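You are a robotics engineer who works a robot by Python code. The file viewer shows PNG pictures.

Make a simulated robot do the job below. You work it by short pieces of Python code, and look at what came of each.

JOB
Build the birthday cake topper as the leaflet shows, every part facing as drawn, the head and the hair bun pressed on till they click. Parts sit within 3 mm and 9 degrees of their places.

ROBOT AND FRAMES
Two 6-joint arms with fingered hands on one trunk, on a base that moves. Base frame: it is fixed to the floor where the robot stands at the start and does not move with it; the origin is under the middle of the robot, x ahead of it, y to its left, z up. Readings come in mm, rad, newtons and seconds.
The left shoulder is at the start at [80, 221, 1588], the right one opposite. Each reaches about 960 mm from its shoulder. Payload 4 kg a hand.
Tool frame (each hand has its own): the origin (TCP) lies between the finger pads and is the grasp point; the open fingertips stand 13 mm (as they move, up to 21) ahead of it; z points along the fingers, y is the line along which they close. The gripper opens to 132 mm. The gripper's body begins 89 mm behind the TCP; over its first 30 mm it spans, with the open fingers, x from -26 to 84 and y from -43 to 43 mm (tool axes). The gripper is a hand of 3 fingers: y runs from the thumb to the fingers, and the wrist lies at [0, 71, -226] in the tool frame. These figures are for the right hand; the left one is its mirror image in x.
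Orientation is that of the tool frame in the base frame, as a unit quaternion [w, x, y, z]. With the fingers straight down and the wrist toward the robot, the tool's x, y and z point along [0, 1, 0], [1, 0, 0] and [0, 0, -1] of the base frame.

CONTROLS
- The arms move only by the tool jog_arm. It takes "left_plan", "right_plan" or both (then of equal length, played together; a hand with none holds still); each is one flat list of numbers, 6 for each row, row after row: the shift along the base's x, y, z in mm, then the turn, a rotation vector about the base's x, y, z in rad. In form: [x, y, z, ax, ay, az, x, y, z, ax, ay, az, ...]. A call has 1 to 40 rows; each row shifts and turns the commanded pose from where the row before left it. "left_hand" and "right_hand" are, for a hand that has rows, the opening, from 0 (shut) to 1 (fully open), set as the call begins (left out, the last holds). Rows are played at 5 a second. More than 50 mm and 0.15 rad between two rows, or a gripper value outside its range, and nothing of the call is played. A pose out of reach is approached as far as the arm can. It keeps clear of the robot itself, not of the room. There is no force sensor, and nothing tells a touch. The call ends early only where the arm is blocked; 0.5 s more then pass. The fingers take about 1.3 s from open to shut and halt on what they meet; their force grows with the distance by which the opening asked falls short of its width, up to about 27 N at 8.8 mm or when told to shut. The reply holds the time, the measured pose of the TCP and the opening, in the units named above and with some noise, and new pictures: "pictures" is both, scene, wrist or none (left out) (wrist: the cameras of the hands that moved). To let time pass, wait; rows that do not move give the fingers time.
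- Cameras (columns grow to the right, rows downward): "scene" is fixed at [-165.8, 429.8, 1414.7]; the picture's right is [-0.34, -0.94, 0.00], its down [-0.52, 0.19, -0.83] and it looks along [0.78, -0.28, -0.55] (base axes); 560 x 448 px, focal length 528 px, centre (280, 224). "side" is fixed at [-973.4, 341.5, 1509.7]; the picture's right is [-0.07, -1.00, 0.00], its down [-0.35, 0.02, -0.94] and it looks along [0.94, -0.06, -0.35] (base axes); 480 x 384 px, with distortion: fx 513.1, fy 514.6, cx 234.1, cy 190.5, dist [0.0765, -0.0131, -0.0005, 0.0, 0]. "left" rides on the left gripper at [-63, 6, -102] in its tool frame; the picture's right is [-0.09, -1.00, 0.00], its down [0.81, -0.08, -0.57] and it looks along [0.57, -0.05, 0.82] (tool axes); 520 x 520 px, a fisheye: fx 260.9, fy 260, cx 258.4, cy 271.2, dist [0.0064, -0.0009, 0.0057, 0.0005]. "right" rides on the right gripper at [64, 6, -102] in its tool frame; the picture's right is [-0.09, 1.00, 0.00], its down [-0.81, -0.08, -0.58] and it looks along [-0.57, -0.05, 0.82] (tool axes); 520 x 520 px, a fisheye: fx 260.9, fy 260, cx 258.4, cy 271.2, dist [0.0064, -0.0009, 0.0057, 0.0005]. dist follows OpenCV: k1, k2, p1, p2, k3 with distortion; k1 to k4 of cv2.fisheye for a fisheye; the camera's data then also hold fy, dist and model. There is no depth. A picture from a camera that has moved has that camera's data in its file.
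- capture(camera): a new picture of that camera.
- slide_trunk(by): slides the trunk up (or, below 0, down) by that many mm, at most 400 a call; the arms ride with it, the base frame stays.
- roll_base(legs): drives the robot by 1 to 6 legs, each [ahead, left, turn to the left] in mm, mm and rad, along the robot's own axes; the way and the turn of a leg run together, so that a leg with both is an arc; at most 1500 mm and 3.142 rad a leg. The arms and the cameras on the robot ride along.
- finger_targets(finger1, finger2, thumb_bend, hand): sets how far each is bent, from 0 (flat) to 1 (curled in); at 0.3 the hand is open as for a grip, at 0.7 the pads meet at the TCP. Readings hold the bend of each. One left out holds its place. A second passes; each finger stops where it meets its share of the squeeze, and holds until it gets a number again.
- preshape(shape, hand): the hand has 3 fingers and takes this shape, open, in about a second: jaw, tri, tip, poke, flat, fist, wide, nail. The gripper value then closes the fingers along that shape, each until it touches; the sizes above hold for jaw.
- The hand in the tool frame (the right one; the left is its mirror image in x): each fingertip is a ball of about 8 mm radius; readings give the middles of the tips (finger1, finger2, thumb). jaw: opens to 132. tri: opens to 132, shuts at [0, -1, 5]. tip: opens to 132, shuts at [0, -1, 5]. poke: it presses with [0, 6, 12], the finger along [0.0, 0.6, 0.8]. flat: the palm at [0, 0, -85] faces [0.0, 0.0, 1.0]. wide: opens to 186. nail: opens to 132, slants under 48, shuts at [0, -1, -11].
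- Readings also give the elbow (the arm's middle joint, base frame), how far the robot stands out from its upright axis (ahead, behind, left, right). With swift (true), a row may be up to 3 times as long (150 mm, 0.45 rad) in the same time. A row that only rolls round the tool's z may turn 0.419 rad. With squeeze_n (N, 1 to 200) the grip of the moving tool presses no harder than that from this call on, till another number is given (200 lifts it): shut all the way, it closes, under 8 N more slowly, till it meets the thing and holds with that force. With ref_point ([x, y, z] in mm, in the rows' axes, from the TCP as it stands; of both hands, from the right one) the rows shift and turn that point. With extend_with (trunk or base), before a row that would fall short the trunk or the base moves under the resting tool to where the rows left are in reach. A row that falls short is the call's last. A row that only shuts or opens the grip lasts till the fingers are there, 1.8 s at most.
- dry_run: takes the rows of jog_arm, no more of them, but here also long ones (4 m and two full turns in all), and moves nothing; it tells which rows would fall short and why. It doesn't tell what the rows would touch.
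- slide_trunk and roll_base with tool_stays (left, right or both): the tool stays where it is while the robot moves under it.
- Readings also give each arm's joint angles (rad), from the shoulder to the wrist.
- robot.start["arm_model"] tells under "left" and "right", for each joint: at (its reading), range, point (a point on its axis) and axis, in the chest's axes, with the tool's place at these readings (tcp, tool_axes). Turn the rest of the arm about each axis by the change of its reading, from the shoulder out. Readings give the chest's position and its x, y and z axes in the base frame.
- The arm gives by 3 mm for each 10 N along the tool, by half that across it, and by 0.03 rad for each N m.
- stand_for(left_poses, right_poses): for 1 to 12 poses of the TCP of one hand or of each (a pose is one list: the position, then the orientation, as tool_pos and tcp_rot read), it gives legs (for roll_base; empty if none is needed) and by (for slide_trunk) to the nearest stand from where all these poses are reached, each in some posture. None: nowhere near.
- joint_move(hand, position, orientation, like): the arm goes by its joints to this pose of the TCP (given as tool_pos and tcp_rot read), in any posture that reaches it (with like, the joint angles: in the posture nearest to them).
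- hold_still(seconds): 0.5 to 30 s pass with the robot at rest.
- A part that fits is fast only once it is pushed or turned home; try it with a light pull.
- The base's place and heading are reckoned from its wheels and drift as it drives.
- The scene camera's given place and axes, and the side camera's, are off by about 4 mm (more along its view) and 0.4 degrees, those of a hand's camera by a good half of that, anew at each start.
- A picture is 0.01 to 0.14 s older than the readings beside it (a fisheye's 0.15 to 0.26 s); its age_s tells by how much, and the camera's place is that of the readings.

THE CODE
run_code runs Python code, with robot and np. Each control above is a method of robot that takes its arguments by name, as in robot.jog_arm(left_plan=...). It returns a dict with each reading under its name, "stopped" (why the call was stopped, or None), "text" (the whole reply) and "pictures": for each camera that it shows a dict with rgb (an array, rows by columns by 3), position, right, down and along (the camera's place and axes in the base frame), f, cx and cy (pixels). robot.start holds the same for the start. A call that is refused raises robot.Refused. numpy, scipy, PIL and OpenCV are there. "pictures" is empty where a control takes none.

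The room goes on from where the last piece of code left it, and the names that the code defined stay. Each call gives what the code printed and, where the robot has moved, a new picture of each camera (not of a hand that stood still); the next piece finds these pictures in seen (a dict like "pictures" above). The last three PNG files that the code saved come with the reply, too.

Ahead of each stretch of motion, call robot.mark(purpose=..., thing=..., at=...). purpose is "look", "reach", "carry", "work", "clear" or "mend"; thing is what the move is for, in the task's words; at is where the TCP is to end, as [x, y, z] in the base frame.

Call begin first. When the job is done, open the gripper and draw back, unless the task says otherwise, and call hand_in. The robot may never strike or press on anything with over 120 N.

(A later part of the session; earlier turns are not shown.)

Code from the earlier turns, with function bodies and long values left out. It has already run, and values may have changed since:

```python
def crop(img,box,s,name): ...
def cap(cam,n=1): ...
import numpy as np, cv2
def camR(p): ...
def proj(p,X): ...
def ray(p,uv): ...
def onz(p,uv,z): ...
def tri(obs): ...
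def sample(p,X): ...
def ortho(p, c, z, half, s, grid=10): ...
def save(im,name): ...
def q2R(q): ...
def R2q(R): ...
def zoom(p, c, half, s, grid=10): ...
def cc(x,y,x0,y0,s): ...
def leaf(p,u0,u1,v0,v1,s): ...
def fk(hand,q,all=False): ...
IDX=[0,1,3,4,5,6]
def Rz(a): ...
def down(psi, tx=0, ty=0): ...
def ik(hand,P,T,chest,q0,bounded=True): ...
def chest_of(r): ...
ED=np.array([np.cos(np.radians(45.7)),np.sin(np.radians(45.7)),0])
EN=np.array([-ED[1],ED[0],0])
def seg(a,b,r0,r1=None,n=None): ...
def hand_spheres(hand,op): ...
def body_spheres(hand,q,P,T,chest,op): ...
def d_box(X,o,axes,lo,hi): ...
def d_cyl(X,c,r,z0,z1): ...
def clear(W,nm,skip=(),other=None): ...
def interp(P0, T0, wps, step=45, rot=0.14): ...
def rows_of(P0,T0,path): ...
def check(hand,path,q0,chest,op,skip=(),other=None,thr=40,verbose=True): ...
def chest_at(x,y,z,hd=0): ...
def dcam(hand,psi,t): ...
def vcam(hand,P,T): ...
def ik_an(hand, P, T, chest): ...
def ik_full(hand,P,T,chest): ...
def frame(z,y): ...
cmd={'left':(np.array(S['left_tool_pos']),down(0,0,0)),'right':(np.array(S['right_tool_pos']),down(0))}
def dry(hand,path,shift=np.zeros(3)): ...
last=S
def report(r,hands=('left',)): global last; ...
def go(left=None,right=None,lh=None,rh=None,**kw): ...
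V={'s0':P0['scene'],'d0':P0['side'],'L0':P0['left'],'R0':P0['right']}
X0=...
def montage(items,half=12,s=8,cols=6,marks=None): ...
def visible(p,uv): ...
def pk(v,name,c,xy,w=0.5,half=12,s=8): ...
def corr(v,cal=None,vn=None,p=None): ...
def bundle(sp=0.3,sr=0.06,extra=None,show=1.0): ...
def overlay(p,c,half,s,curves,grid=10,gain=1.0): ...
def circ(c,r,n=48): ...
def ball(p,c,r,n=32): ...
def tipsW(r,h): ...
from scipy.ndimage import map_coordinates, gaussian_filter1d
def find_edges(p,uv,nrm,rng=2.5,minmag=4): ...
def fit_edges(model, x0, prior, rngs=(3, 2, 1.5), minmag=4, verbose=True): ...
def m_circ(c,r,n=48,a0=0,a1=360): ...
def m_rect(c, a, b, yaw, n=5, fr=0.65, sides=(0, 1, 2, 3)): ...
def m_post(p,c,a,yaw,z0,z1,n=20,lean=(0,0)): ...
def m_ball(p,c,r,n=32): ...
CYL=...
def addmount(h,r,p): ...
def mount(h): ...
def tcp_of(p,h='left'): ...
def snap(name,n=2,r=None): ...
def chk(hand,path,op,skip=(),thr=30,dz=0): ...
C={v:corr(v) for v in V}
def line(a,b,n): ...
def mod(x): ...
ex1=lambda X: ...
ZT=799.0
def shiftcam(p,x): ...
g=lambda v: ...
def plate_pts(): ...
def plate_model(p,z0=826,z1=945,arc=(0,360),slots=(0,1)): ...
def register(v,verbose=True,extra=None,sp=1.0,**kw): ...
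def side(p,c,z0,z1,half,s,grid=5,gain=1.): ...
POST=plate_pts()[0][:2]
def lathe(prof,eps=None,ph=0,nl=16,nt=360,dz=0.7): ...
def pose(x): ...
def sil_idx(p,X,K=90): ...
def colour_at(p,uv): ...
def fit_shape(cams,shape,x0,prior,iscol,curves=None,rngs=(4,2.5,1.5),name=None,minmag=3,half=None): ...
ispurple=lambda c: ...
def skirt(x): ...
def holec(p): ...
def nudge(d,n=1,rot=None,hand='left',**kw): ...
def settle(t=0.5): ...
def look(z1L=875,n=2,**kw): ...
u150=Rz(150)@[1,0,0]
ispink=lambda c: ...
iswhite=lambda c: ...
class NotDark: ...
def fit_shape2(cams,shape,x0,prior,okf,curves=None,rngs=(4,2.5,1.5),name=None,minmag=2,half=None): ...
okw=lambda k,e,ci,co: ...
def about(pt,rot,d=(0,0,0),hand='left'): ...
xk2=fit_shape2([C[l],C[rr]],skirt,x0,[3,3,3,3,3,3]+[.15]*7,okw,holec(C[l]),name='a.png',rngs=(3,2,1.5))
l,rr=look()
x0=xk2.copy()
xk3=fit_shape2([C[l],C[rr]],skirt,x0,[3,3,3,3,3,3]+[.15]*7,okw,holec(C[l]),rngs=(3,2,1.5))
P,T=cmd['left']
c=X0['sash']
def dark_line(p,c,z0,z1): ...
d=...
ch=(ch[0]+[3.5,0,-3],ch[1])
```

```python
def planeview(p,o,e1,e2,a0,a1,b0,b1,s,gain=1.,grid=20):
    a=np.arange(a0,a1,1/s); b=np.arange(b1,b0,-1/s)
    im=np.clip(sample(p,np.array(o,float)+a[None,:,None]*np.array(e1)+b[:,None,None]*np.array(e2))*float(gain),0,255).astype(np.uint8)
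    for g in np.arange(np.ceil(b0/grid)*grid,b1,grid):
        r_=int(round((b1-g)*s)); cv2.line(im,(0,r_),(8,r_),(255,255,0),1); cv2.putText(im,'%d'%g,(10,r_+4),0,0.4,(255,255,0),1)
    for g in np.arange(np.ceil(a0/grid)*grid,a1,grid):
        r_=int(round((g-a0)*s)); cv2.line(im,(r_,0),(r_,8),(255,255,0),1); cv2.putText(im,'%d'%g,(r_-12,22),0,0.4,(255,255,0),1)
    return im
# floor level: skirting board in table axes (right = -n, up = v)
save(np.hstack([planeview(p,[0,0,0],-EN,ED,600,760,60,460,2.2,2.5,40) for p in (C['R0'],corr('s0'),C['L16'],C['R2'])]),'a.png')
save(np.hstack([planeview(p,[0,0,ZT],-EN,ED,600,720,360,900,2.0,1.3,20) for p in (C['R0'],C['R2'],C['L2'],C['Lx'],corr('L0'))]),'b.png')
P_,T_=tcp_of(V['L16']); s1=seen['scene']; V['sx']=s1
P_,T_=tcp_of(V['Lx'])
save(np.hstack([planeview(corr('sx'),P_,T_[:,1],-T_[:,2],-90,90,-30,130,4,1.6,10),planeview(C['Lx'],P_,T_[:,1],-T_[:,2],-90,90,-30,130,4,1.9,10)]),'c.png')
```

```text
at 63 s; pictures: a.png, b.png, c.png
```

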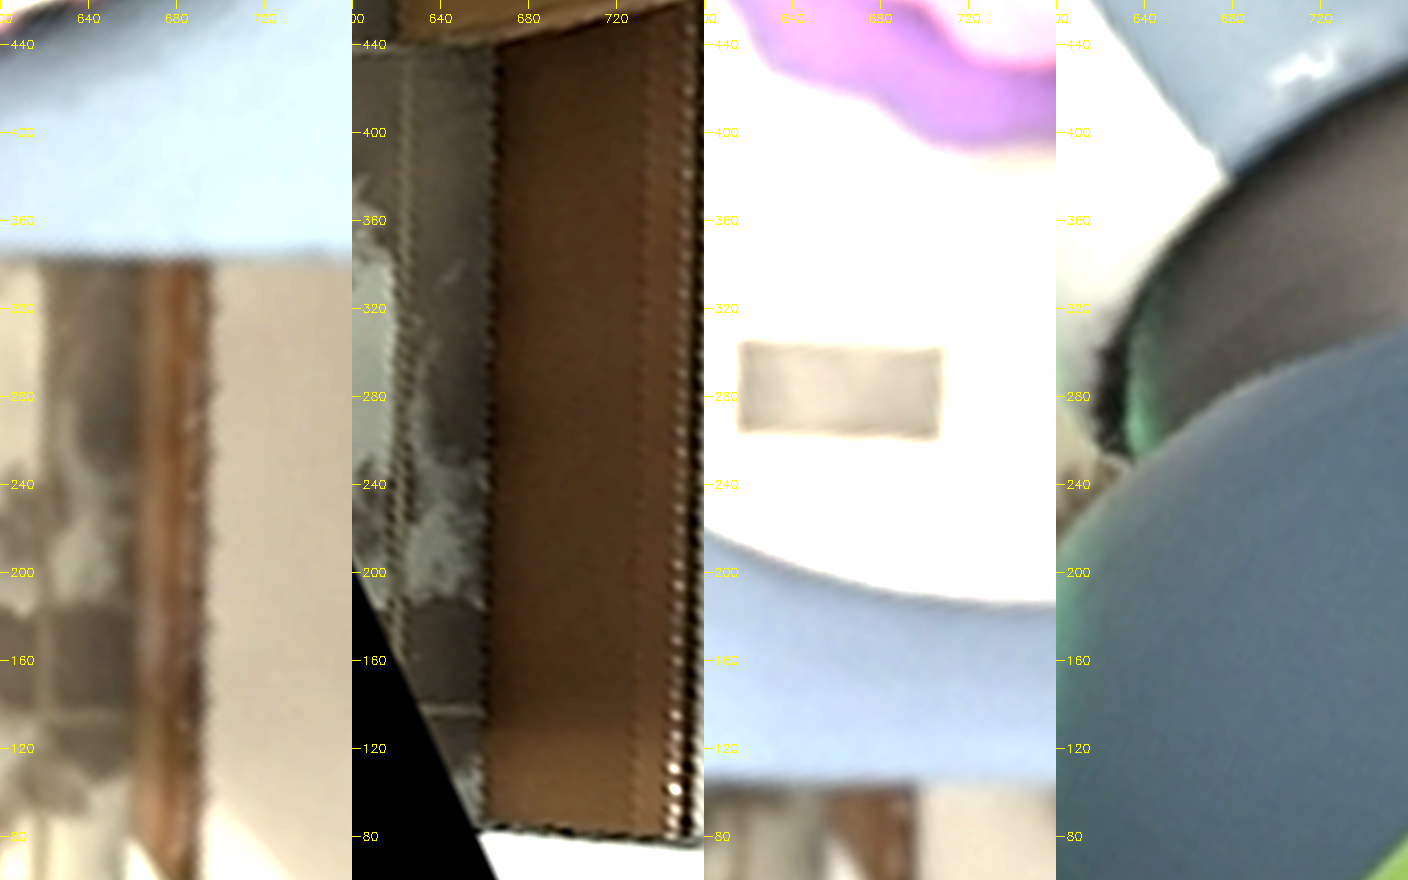

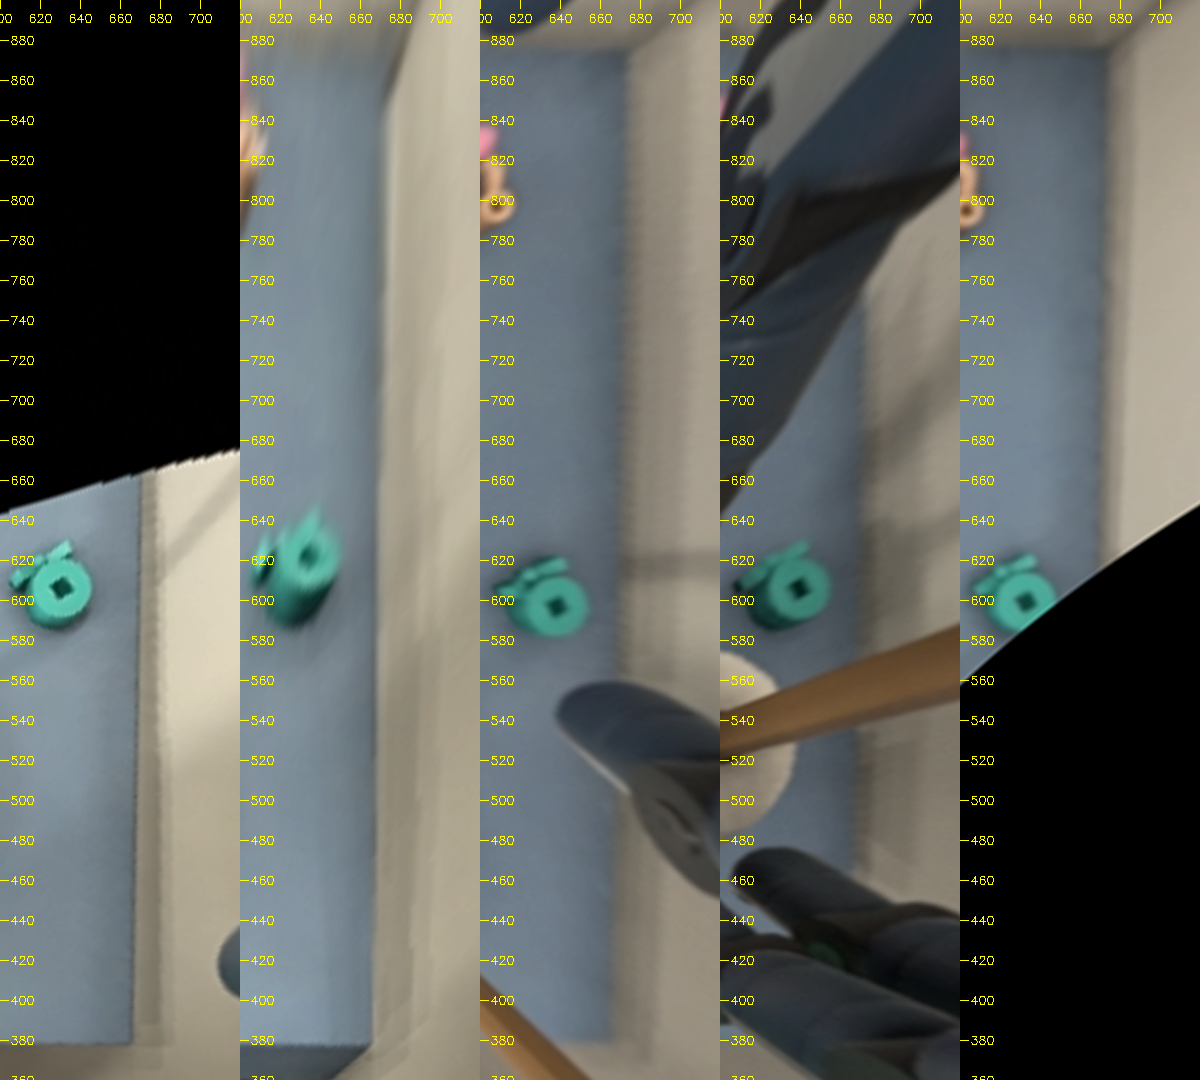

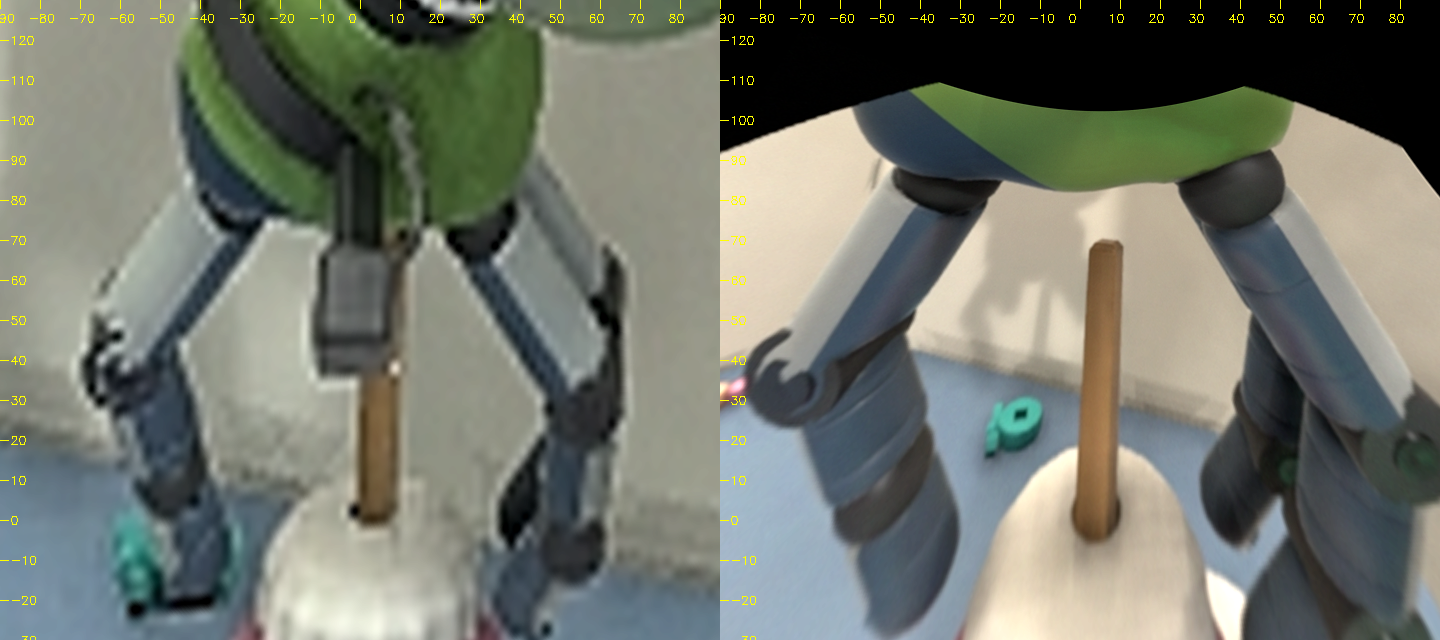

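```python
ED=np.array([np.cos(np.radians(44.8)),np.sin(np.radians(44.8)),0]); EN=np.array([-ED[1],ED[0],0])
N_EDGE=np.dot([741.5,-194.6,0],EN); V_FRONT=np.dot([741.5,-194.6,0],ED); V_BACK=np.dot([1094,156.5,0],ED); print(N_EDGE,V_FRONT,V_BACK,np.dot([865.2,-8.1,0],EN))
def hand_spheres(hand,op):
    s=[];nm=[]
    def add(l,n): s.extend(l); nm.extend([n]*len(l))
    for z in (-108,-125): add(seg([0,-20,z],[0,22,z],27),'body')
    add(seg([-33,-8,-108],[-33,10,-108],9)+seg([-33,-8,-130],[-33,10,-130],9),'clamp')
    add(seg([30,6,-112],[66,6,-108],8),'camarm'); add([np.r_[68,6,-106,19]],'cam')
    add(seg([0,8,-150],[0,71,-226],36,44),'wrist')
    h=op/2+8
    for x,sg,k0 in ((12,1,53),(-12,1,53),(0,-1,58)):
        k=[x,sg*(k0+0.42*(h-41)),-40]; j=[x,sg*(h+8),-10]
        add(seg([x,sg*28,-88],k,11)+[np.r_[x-4,k[1:],11.5],np.r_[x+4,k[1:],11.5]],'finger'); add(seg(k,j,10,9.5)+seg(j,[x,sg*h,4.7],9,8.5),'tip')
    s=np.array(s)
    if hand=='left': s[:,0]*=-1
    return s,nm
SA=np.array([865.2,-8.1]); Tsa=down(-177)
c0,T0=cmd['left']; u330=-u150
Hs=np.r_[SA,1000.]+EN*14
wp=[(c0+[0,0,48],T0),(c0+[0,0,72]+u330*22,T0),((785,-5,990),dcam('left',-145,6)),(Hs,Tsa)]
path=interp(*cmd['left'],wp,step=49); chk('left',path,66,thr=40)
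ch=chest_of(last); q=ik('left',Hs,Tsa,(ch[0]+[3.5,0,-3],ch[1]),np.array([-.4,.6,0,.6,-.5,-1,-2.3]))[0]
check('left',[(Hs-[0,0,155],Tsa)],q,(ch[0]+[3.5,0,-158],ch[1]),66,thr=60)
check('left',interp(Hs-[0,0,155],Tsa,[(np.r_[SA,830],Tsa),(np.r_[SA,812.5],Tsa)]),q,(ch[0]+[3.5,0,-158],ch[1]),44,skip=('sash',),thr=60)
check('right',[(cmd['right'][0]-[0,0,z],cmd['right'][1]) for z in (155,)],np.array(last['right_joint angles']),(ch[0]+[3.5,0,-158],ch[1]),132,thr=70)
for dx in (20,28,35):
    print(dx,[ik('left',np.r_[POST,z],down(-30.4),(ch[0]+[3.5-dx,0,-3],ch[1]),np.array([-.4,.6,0,.6,-.05,-1.9,-.1]),False)[0][[3,5]] for z in (976,971,958)])
```

```text
-660.5687320180123 389.02488388291476 886.5456396302565 -615.3970414264479
left rows 11 ikerr 0.0 q_end [-0.36  0.54  0.97 -0.34 -0.89 -2.59] margin [1.34 1.3  0.94 2.17 0.63 0.41] maxstep 0.20
    ['wallR 18 finger@10', 'post 24 tip@2', 'white 29 tip@0']
   dry: every row is in reach
left rows 1 ikerr 0.0 q_end [-0.36  0.54  0.97 -0.34 -0.89 -2.59] margin [1.51 1.63 0.94 2.52 1.12 0.41] maxstep 0.00
    ['wallR 18 finger@0', 'sash 24 tip@0', 'table 33 tip@0', 'plate 41 tip@0', 'purple 43 tip@0', 'pink 47 finger@0', 'white 55 finger@0']
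left rows 2 ikerr 0.0 q_end [-0.37  0.63  0.72 -0.41 -0.74 -2.5 ] margin [1.5  1.53 0.68 2.46 1.2  0.47] maxstep 0.16
    ['table 0 tip@1', 'wallR 7 finger@0', 'plate 45 tip@1', 'purple 51 finger@1', 'post 59 fore@1']
right rows 1 ikerr 0.0 q_end [ 0.37 -0.2   1.24  0.97 -1.43 -1.15] margin [1.5  0.95 1.21 1.89 0.58 1.85] maxstep 0.02
    ['table 48 tip@0', 'wallR 60 wrist@0']
20 [array([ 0.77, -2.08]), array([ 0.75, -2.06]), array([ 0.66, -2.  ])]
28 [array([ 0.71, -2.05]), array([ 0.68, -2.03]), array([ 0.58, -1.96])]
35 [array([ 0.64, -2.02]), array([ 0.61, -2.  ]), array([ 0.49, -1.92])]
at 63 s; pictures: scene, side
```

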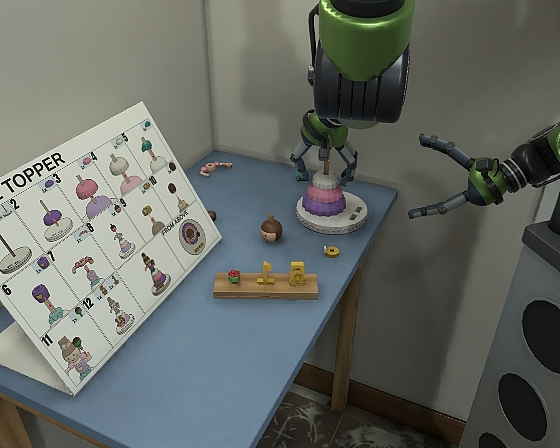

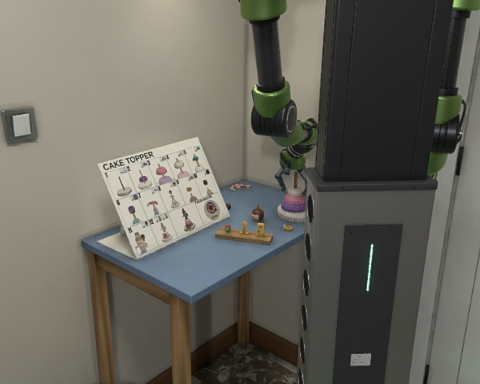

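```python
Hs=np.r_[SA,985.]+EN*14
wp=[(c0+[0,0,48],T0),(c0+[0,0,72]+u330*22,T0),((785,-5,985),dcam('left',-145,6)),(Hs,Tsa)]
path=interp(*cmd['left'],wp,step=49)
robot.mark(purpose='reach',thing='teal sash with bow',at=[SA[0],SA[1],812.5])
r=go(left=path)
def trunk(by):
    r=robot.slide_trunk(by=by)
    for h in cmd: cmd[h]=(cmd[h][0]+[0,0,by],cmd[h][1])
    report(r,('left','right')); 
    if r['stopped']: print(r['text'])
    return r
r=trunk(-140)
l,rr=look()
p=corr(l); c=X0['sash']
save(overlay(p,(260,200),130,4,[circ([SA[0],SA[1],810.3],14.3)],20,1.4),'a.png')
```

```text
t 65.4 stopped None chest [179.0, -21.5, 1587.3] base [176.2, -22.6, -0.009]
left [855.5   2.1 984.3] err [ 0.16  0.27 -0.7 ] rot(deg) [ 0.25 -0.24  0.08] open 65.8 tips [[-12.1, 41.4, 5.7], [11.8, 41.2, 4.5], [-0.1, -41.7, 4.3]] q [-0.36  0.55  0.91 -0.37 -0.84 -2.56]
t 67.5 stopped None chest [178.9, -20.0, 1446.7] base [176.2, -22.6, -0.009]
left [855.8   2.6 845.3] err [0.46 0.77 0.3 ] rot(deg) [ 0.25 -0.24  0.24] open 65.8 tips [[-12.1, 41.4, 5.7], [11.8, 41.2, 4.5], [-0.1, -41.7, 4.3]] q [-0.36  0.55  0.92 -0.37 -0.84 -2.56]
right [ 589.  -134.1  786. ] err [1.46 0.38 0.39] rot(deg) [-0.04  0.14 -0.1 ] open 132.0 tips [[12.6, 73.9, 4.8], [-11.4, 74.4, 5.3], [-0.1, -74.9, 3.6]] q [ 0.37 -0.2   1.23  0.97 -1.42 -1.15]
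t 68.1 stopped None chest [178.8, -20.1, 1446.9] base [176.2, -22.6, -0.009]
left [855.3   3.8 845.8] err [-0.04  1.97  0.8 ] rot(deg) [ 0.25 -0.24  0.24] open 65.8 tips [[-12.1, 41.4, 5.7], [11.8, 41.2, 4.5], [-0.1, -41.7, 4.3]] q [-0.36  0.55  0.91 -0.37 -0.84 -2.56]
L19 tcp by camera [854.4    3.13 844.68]
at 68 s; pictures: scene, right, left, side, a.png
```

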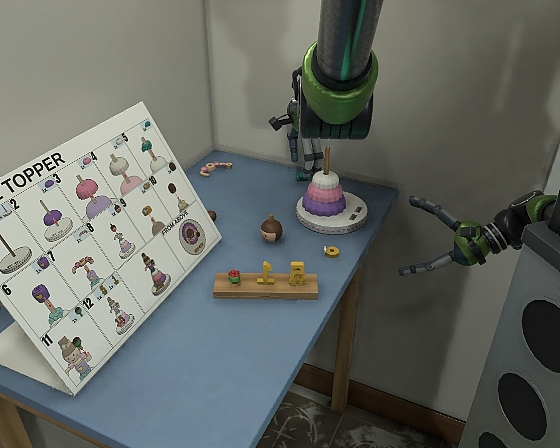

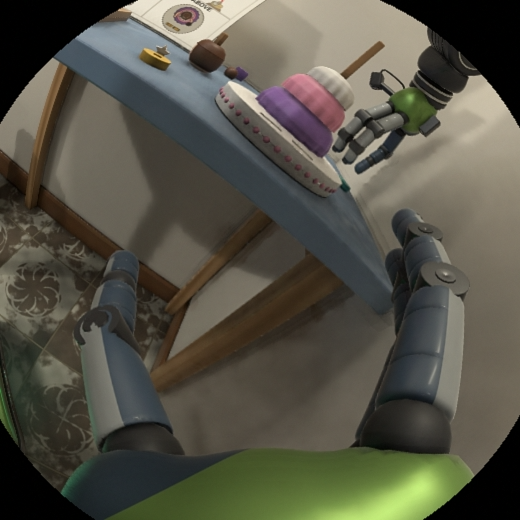

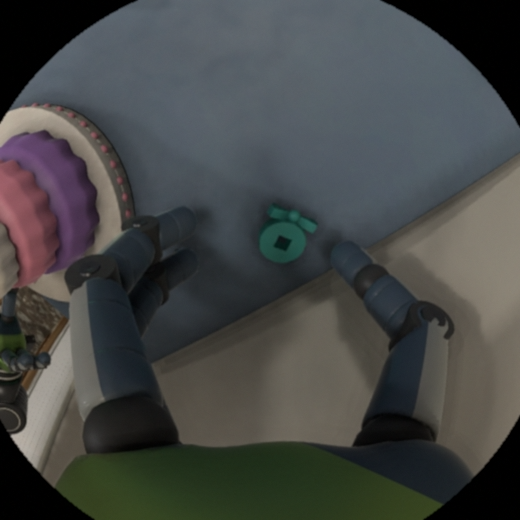

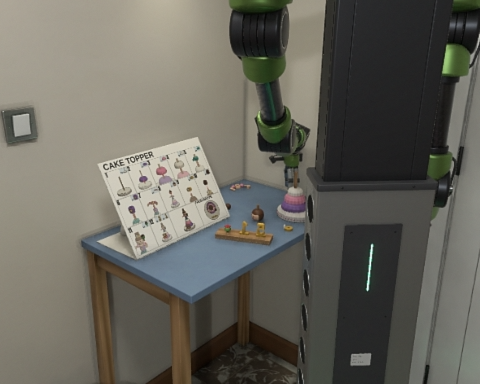

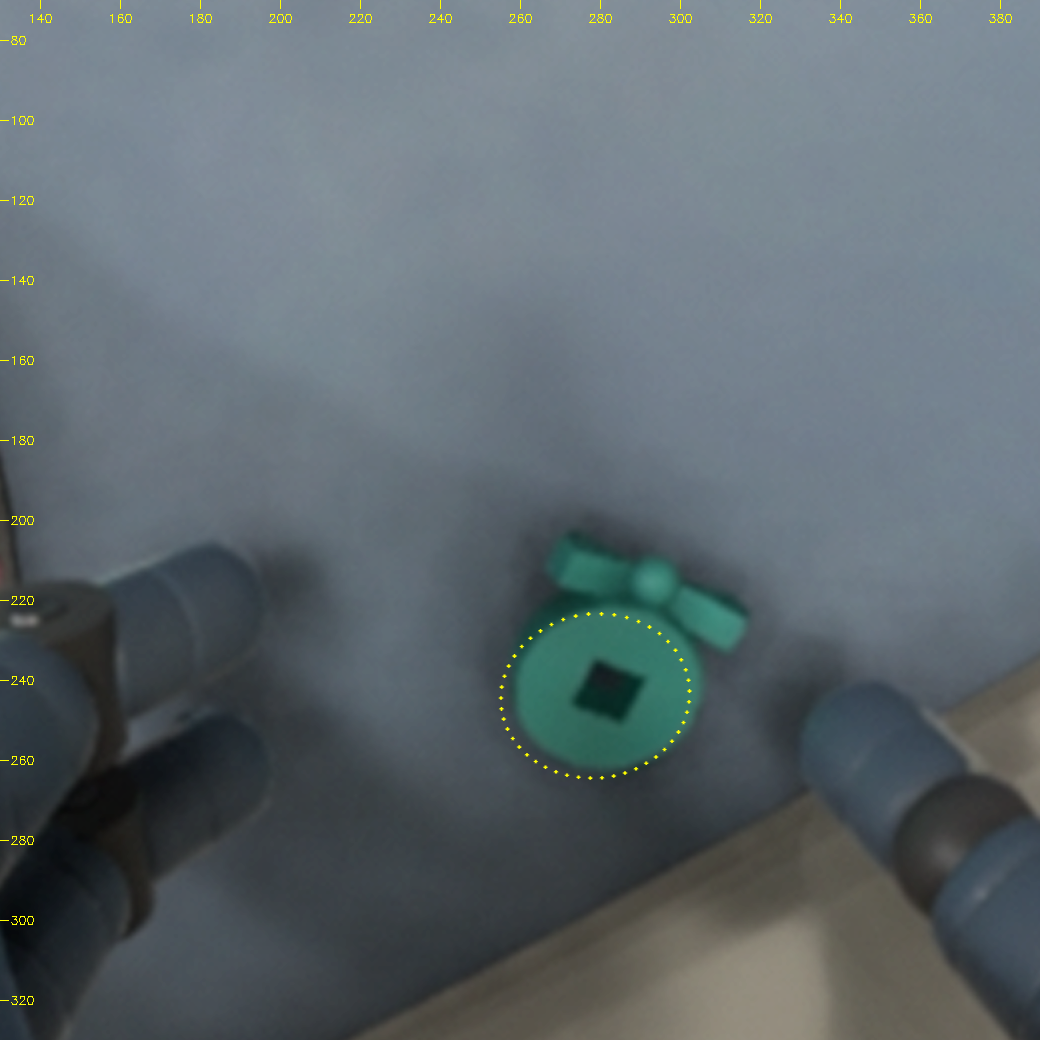

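```python
def ringfit(p,c,z,R,yaw,a=4.0,rngs=(5,3,1.5),arc=(0,360)):
    return fit_edges(lambda x:[(p,*m_circ([x[0],x[1],z],x[2],48,*arc)),(p,*m_rect([x[0],x[1],z],x[4],x[4],x[3],5,.6))],[c[0],c[1],R,yaw,a],[5,5,1,10,.5],rngs=rngs,minmag=2)
x=ringfit(p,(867,-7),810.2,14,77)
P_,T_=tcp_of(V[l]); print('sash - tcp',x[:2]-P_[:2],P_)
pr=corr(rr); 
save(np.hstack([ortho(p,x[:2],807,28,12,10),side(pr,x[:2],785,869,42,8,5,1.5)[:672]]),'a.png')
tw=tipsW(last,'left'); print(tw)
save(overlay(pr,proj(pr,[860,0,820]),30,14,[ball(pr,t,8) for t in tw]+[circ([x[0],x[1],810.2],14)],5,1.5),'b.png')
```

```text
fit [866.94  -6.54  13.96  76.43   4.2 ] +- [0.04 0.04 0.03 1.46 0.05] n [48, 20] mad 0.08
sash - tcp [12.53 -9.67] [854.4    3.13 844.68]
[[813.31  13.57 839.97]
 [814.85 -10.29 841.07]
 [896.95   6.28 841.68]]
at 68 s; pictures: a.png, b.png
```

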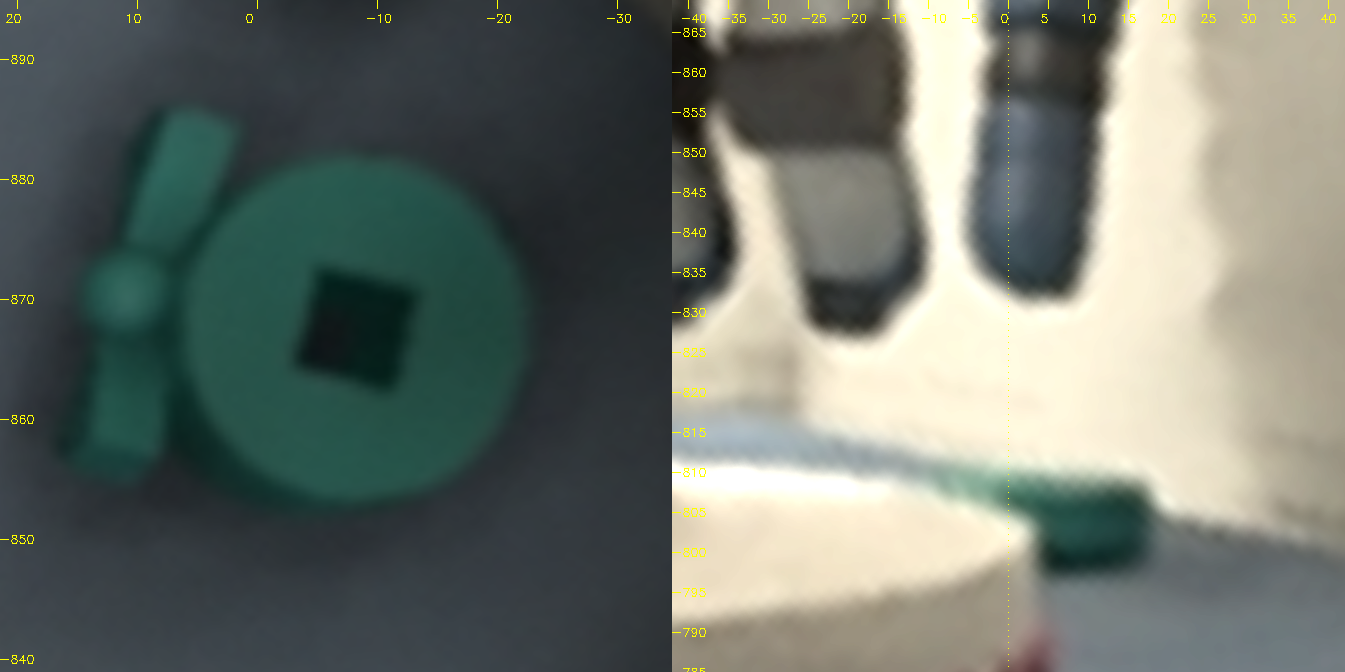

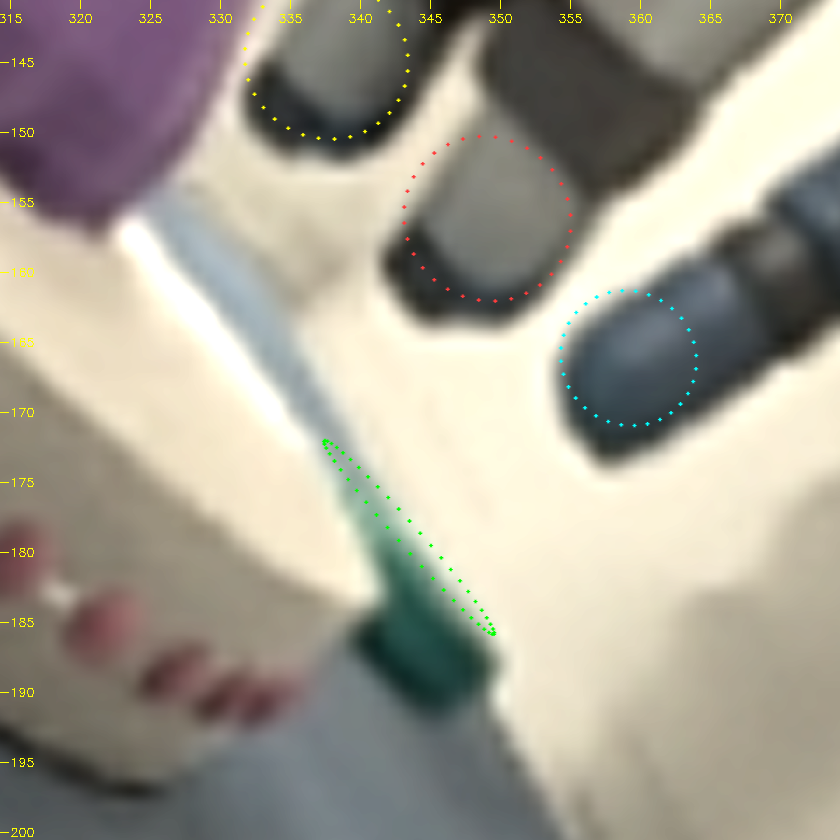

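```python
P,T=cmd['left']; G=P+[13.0,-10.4,-31.0]
path=interp(P,T,[(P+[5,-4,-5],T,1),(G+[0,0,19],T,2),(G+[0,0,5],T,1),(G,T,1)])
print(dry('left',path))
robot.mark(purpose='reach',thing='teal sash with bow',at=G.tolist())
r=go(left=path,lh=40/132)
l,rr=look(); p=corr(l); pr=corr(rr)
x=ringfit(p,(867,-7),809,14,77); P_,T_=tcp_of(V[l]); print('sash in tool',T_.T@(np.r_[x[:2],809]-P_))
save(np.hstack([zoom(p,(265,255),70,4.8,10),side(pr,x[:2],785,869,42,8,5,1.5)[:672]]),'a.png')
```

```text
every row is in reach
t 69.6 stopped None chest [178.6, -20.2, 1446.9] base [176.2, -22.6, -0.009]
left [868.3  -8.  814.7] err [-0.04  0.57  0.7 ] rot(deg) [ 0.25 -0.24  0.24] open 41.1 tips [[-11.7, 26.8, 5.7], [11.1, 28.3, 5.5], [-0.2, -29.1, 4.2]] q [-0.37  0.67  0.6  -0.46 -0.67 -2.44]
t 70.1 stopped None chest [178.6, -20.2, 1446.9] base [176.2, -22.6, -0.009]
left [868.2  -7.7 814.7] err [-0.14  0.87  0.7 ] rot(deg) [ 0.25 -0.24  0.24] open 41.2 tips [[-12.2, 27.4, 4.4], [11.1, 28.3, 5.5], [-0.2, -29.1, 4.2]] q [-0.37  0.67  0.6  -0.45 -0.67 -2.44]
L20 tcp by camera [867.26  -8.43 814.53]
fit [868.03  -8.84  14.22  75.66   4.31] +- [0.03 0.03 0.03 1.15 0.04] n [48, 20] mad 0.07
sash in tool [ 0.46 -0.73  5.53]
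at 70 s; pictures: scene, left, side, a.png
```

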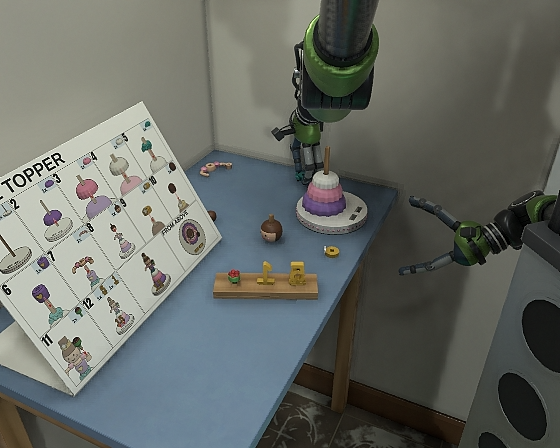

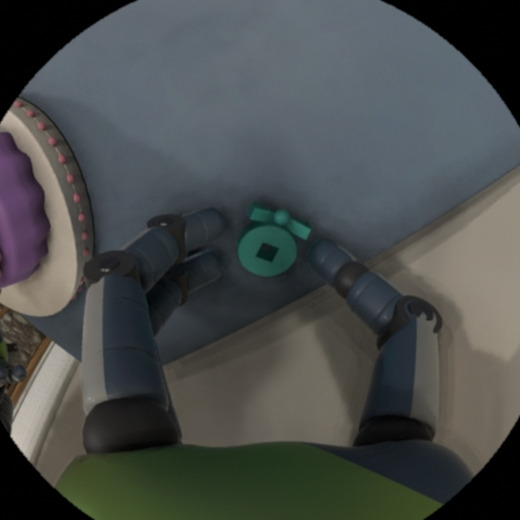

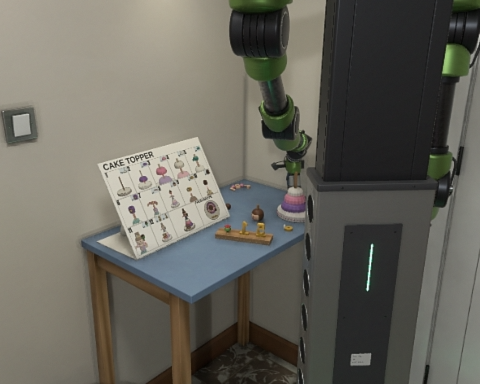

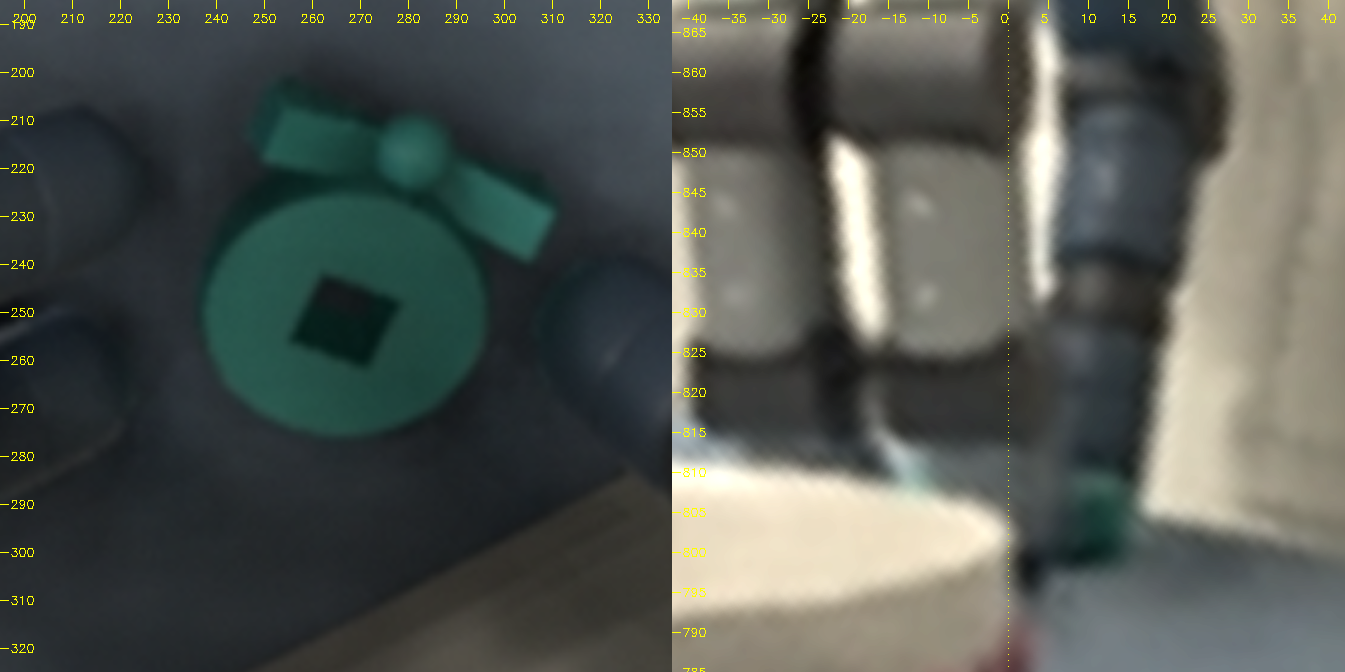

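```python
r=go(left=[cmd['left']],lh=0,squeeze_n=8)
V['La']=cap('left',2); p=corr('La')
x=ringfit(p,(867,-8),809,14,77); P_,T_=tcp_of(V['La']); print('sash in tool',T_.T@(np.r_[x[:2],809]-P_))
a=zoom(p,(265,255),70,4.8,10)
robot.mark(purpose='carry',thing='teal sash with bow',at=[POST[0],POST[1],910])
P,T=cmd['left']
r=go(left=interp(P,T,[(P+[0,0,8],T,1),(P+[0,0,30]+EN*10,T,1)]))
l,rr=look(); p=corr(l); pr=corr(rr)
save(np.clip(np.hstack([a,zoom(p,(265,255),70,4.8,10)])*1.8,0,255).astype(np.uint8),'a.png')
save(side(pr,tcp_of(V[l])[0],800,880,45,9,5,1.3),'b.png')
```

```text
t 71.4 stopped None chest [177.6, -20.5, 1447.7] base [176.1, -22.6, -0.009]
left [868.   -7.5 814.8] err [-0.34  1.07  0.8 ] rot(deg) [ 0.25 -0.24  0.08] open 23.3 tips [[-12.2, 19.0, 3.6], [12.1, 19.6, 5.2], [-0.3, -19.4, 4.0]] q [-0.37  0.67  0.6  -0.45 -0.67 -2.44]
fit [866.32  -8.33  14.14  76.31   4.3 ] +- [0.03 0.03 0.03 1.12 0.04] n [48, 20] mad 0.08
sash in tool [0.03 0.66 5.65]
t 72.4 stopped None chest [177.6, -20.2, 1447.7] base [176.2, -22.6, -0.009]
left [860.9  -1.3 844.2] err [-0.39  0.17  0.2 ] rot(deg) [ 0.25 -0.24  0.08] open 22.8 tips [[-12.2, 19.0, 3.6], [12.1, 19.6, 5.2], [-0.3, -19.4, 4.0]] q [-0.36  0.58  0.86 -0.38 -0.81 -2.54]
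t 72.9 stopped None chest [177.8, -20.3, 1447.7] base [176.2, -22.6, -0.009]
left [861.   -1.4 844.4] err [-0.29  0.07  0.4 ] rot(deg) [ 0.25 -0.24  0.24] open 22.8 tips [[-12.2, 19.0, 3.6], [12.1, 19.6, 5.2], [-0.3, -19.4, 4.0]] q [-0.36  0.58  0.86 -0.38 -0.82 -2.55]
L21 tcp by camera [860.99  -0.86 843.62]
at 73 s; pictures: scene, left, side, a.png, b.png
```

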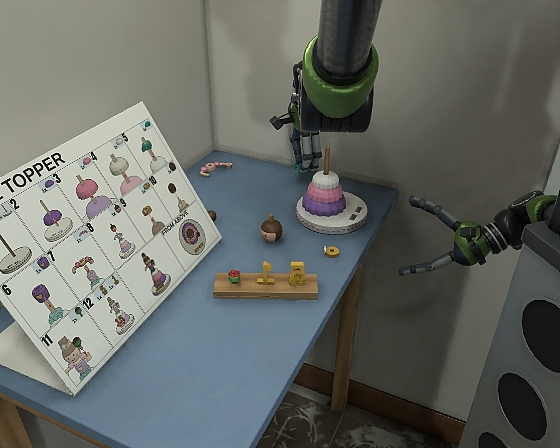

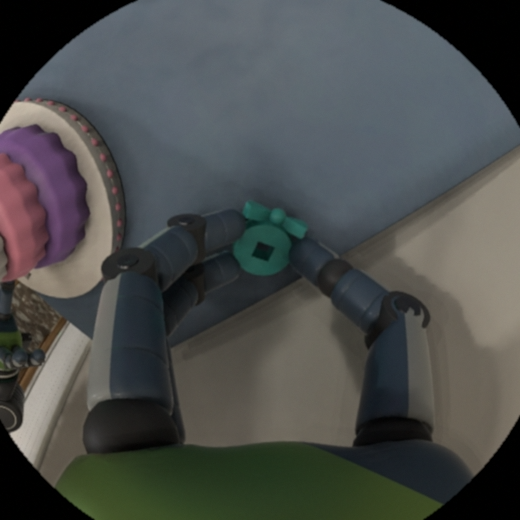

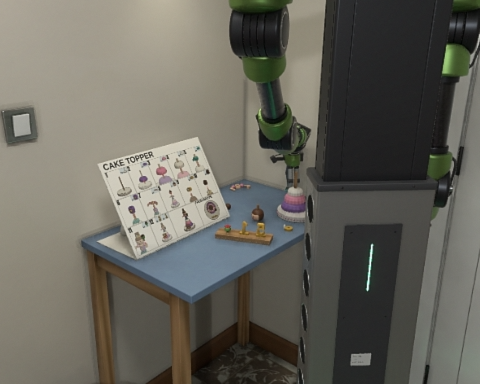

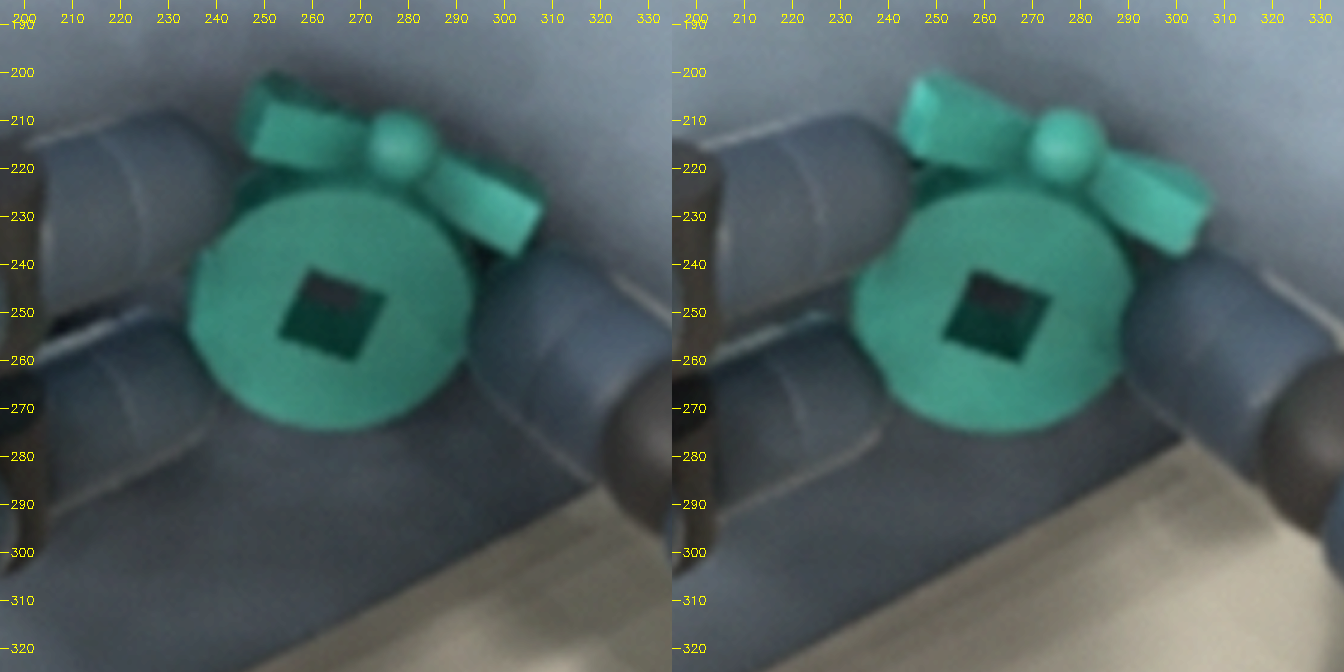

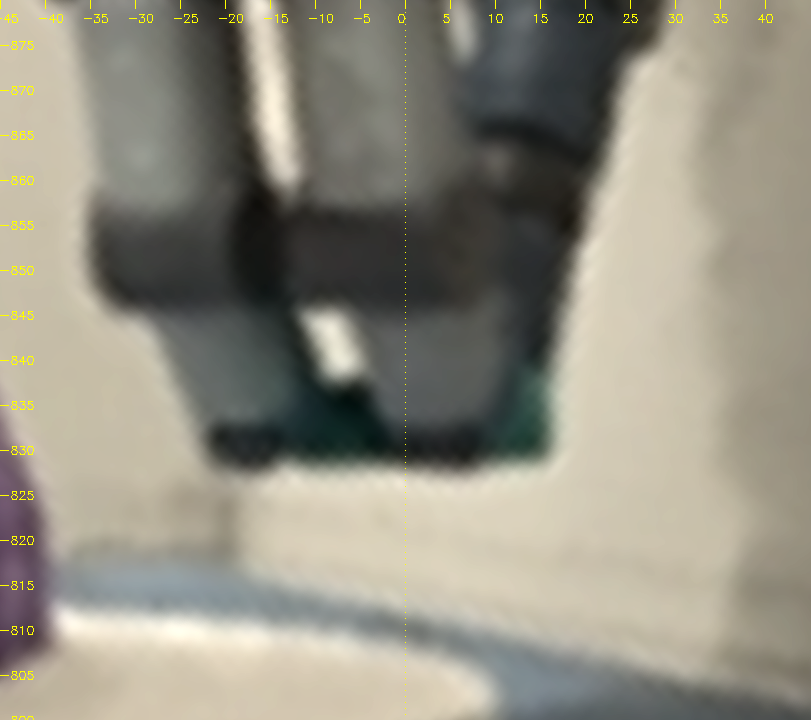

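```python
r=trunk(140)
def roll(ahead,left=0):
    b0=np.array(last['robot x, y, heading'])
    r=robot.roll_base(legs=[[ahead,left,0]]); b1=np.array(r['robot x, y, heading'])
    Q=Rz(np.degrees(b1[2]-b0[2]))
    for h in cmd: cmd[h]=(Q@(cmd[h][0]-np.r_[b0[:2],0])+np.r_[b1[:2],0],Q@cmd[h][1])
    report(r,('left','right'))
    if r['stopped']: print(r['text'])
    return r
r=roll(-50)
l,rr=look()
save(zoom(V[rr],(260,190),130,4,20),'a.png')
```

```text
t 75.3 stopped None chest [178.2, -19.7, 1585.9] base [176.2, -22.6, -0.009]
left [861.6  -1.3 983.9] err [ 0.31  0.17 -0.1 ] rot(deg) [ 0.25 -0.24  0.24] open 23.2 tips [[-12.3, 18.2, 4.5], [12.1, 19.6, 5.2], [-0.3, -19.4, 4.0]] q [-0.36  0.58  0.86 -0.38 -0.82 -2.55]
right [ 587.8 -134.1  924.5] err [ 0.26  0.38 -1.11] rot(deg) [ 0.08  0.14 -0.03] open 132.0 tips [[12.6, 73.9, 4.8], [-11.4, 74.4, 5.3], [-0.1, -74.9, 3.6]] q [ 0.37 -0.2   1.23  0.97 -1.42 -1.15]
t 77.2 stopped None chest [128.8, -19.7, 1586.9] base [124.4, -18.3, -0.001]
left [812.3  -1.3 983.1] err [ 3.   -9.61 -0.9 ] rot(deg) [ 0.25 -0.24 -0.38] open 23.3 tips [[-12.3, 18.2, 4.5], [12.1, 19.6, 5.2], [-0.3, -19.4, 4.0]] q [-0.36  0.58  0.85 -0.38 -0.81 -2.55]
right [ 539.3 -135.4  925.8] err [ 2.68 -8.51  0.19] rot(deg) [-0.04  0.14 -0.56] open 132.0 tips [[12.6, 73.9, 4.8], [-11.4, 74.4, 5.3], [-0.1, -74.9, 3.6]] q [ 0.37 -0.2   1.23  0.97 -1.42 -1.15]
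t 77.7 stopped None chest [125.5, -19.3, 1586.4] base [124.5, -18.3, -0.001]
left [809.   -1.1 984.6] err [-0.3  -9.41  0.6 ] rot(deg) [ 0.25 -0.24 -0.38] open 23.3 tips [[-12.3, 18.2, 4.5], [12.1, 19.6, 5.2], [-0.3, -19.4, 4.0]] q [-0.36  0.58  0.86 -0.38 -0.82 -2.55]
L22 tcp by camera [808.48  -1.7  983.75]
at 78 s; pictures: scene, right, left, side, a.png
```

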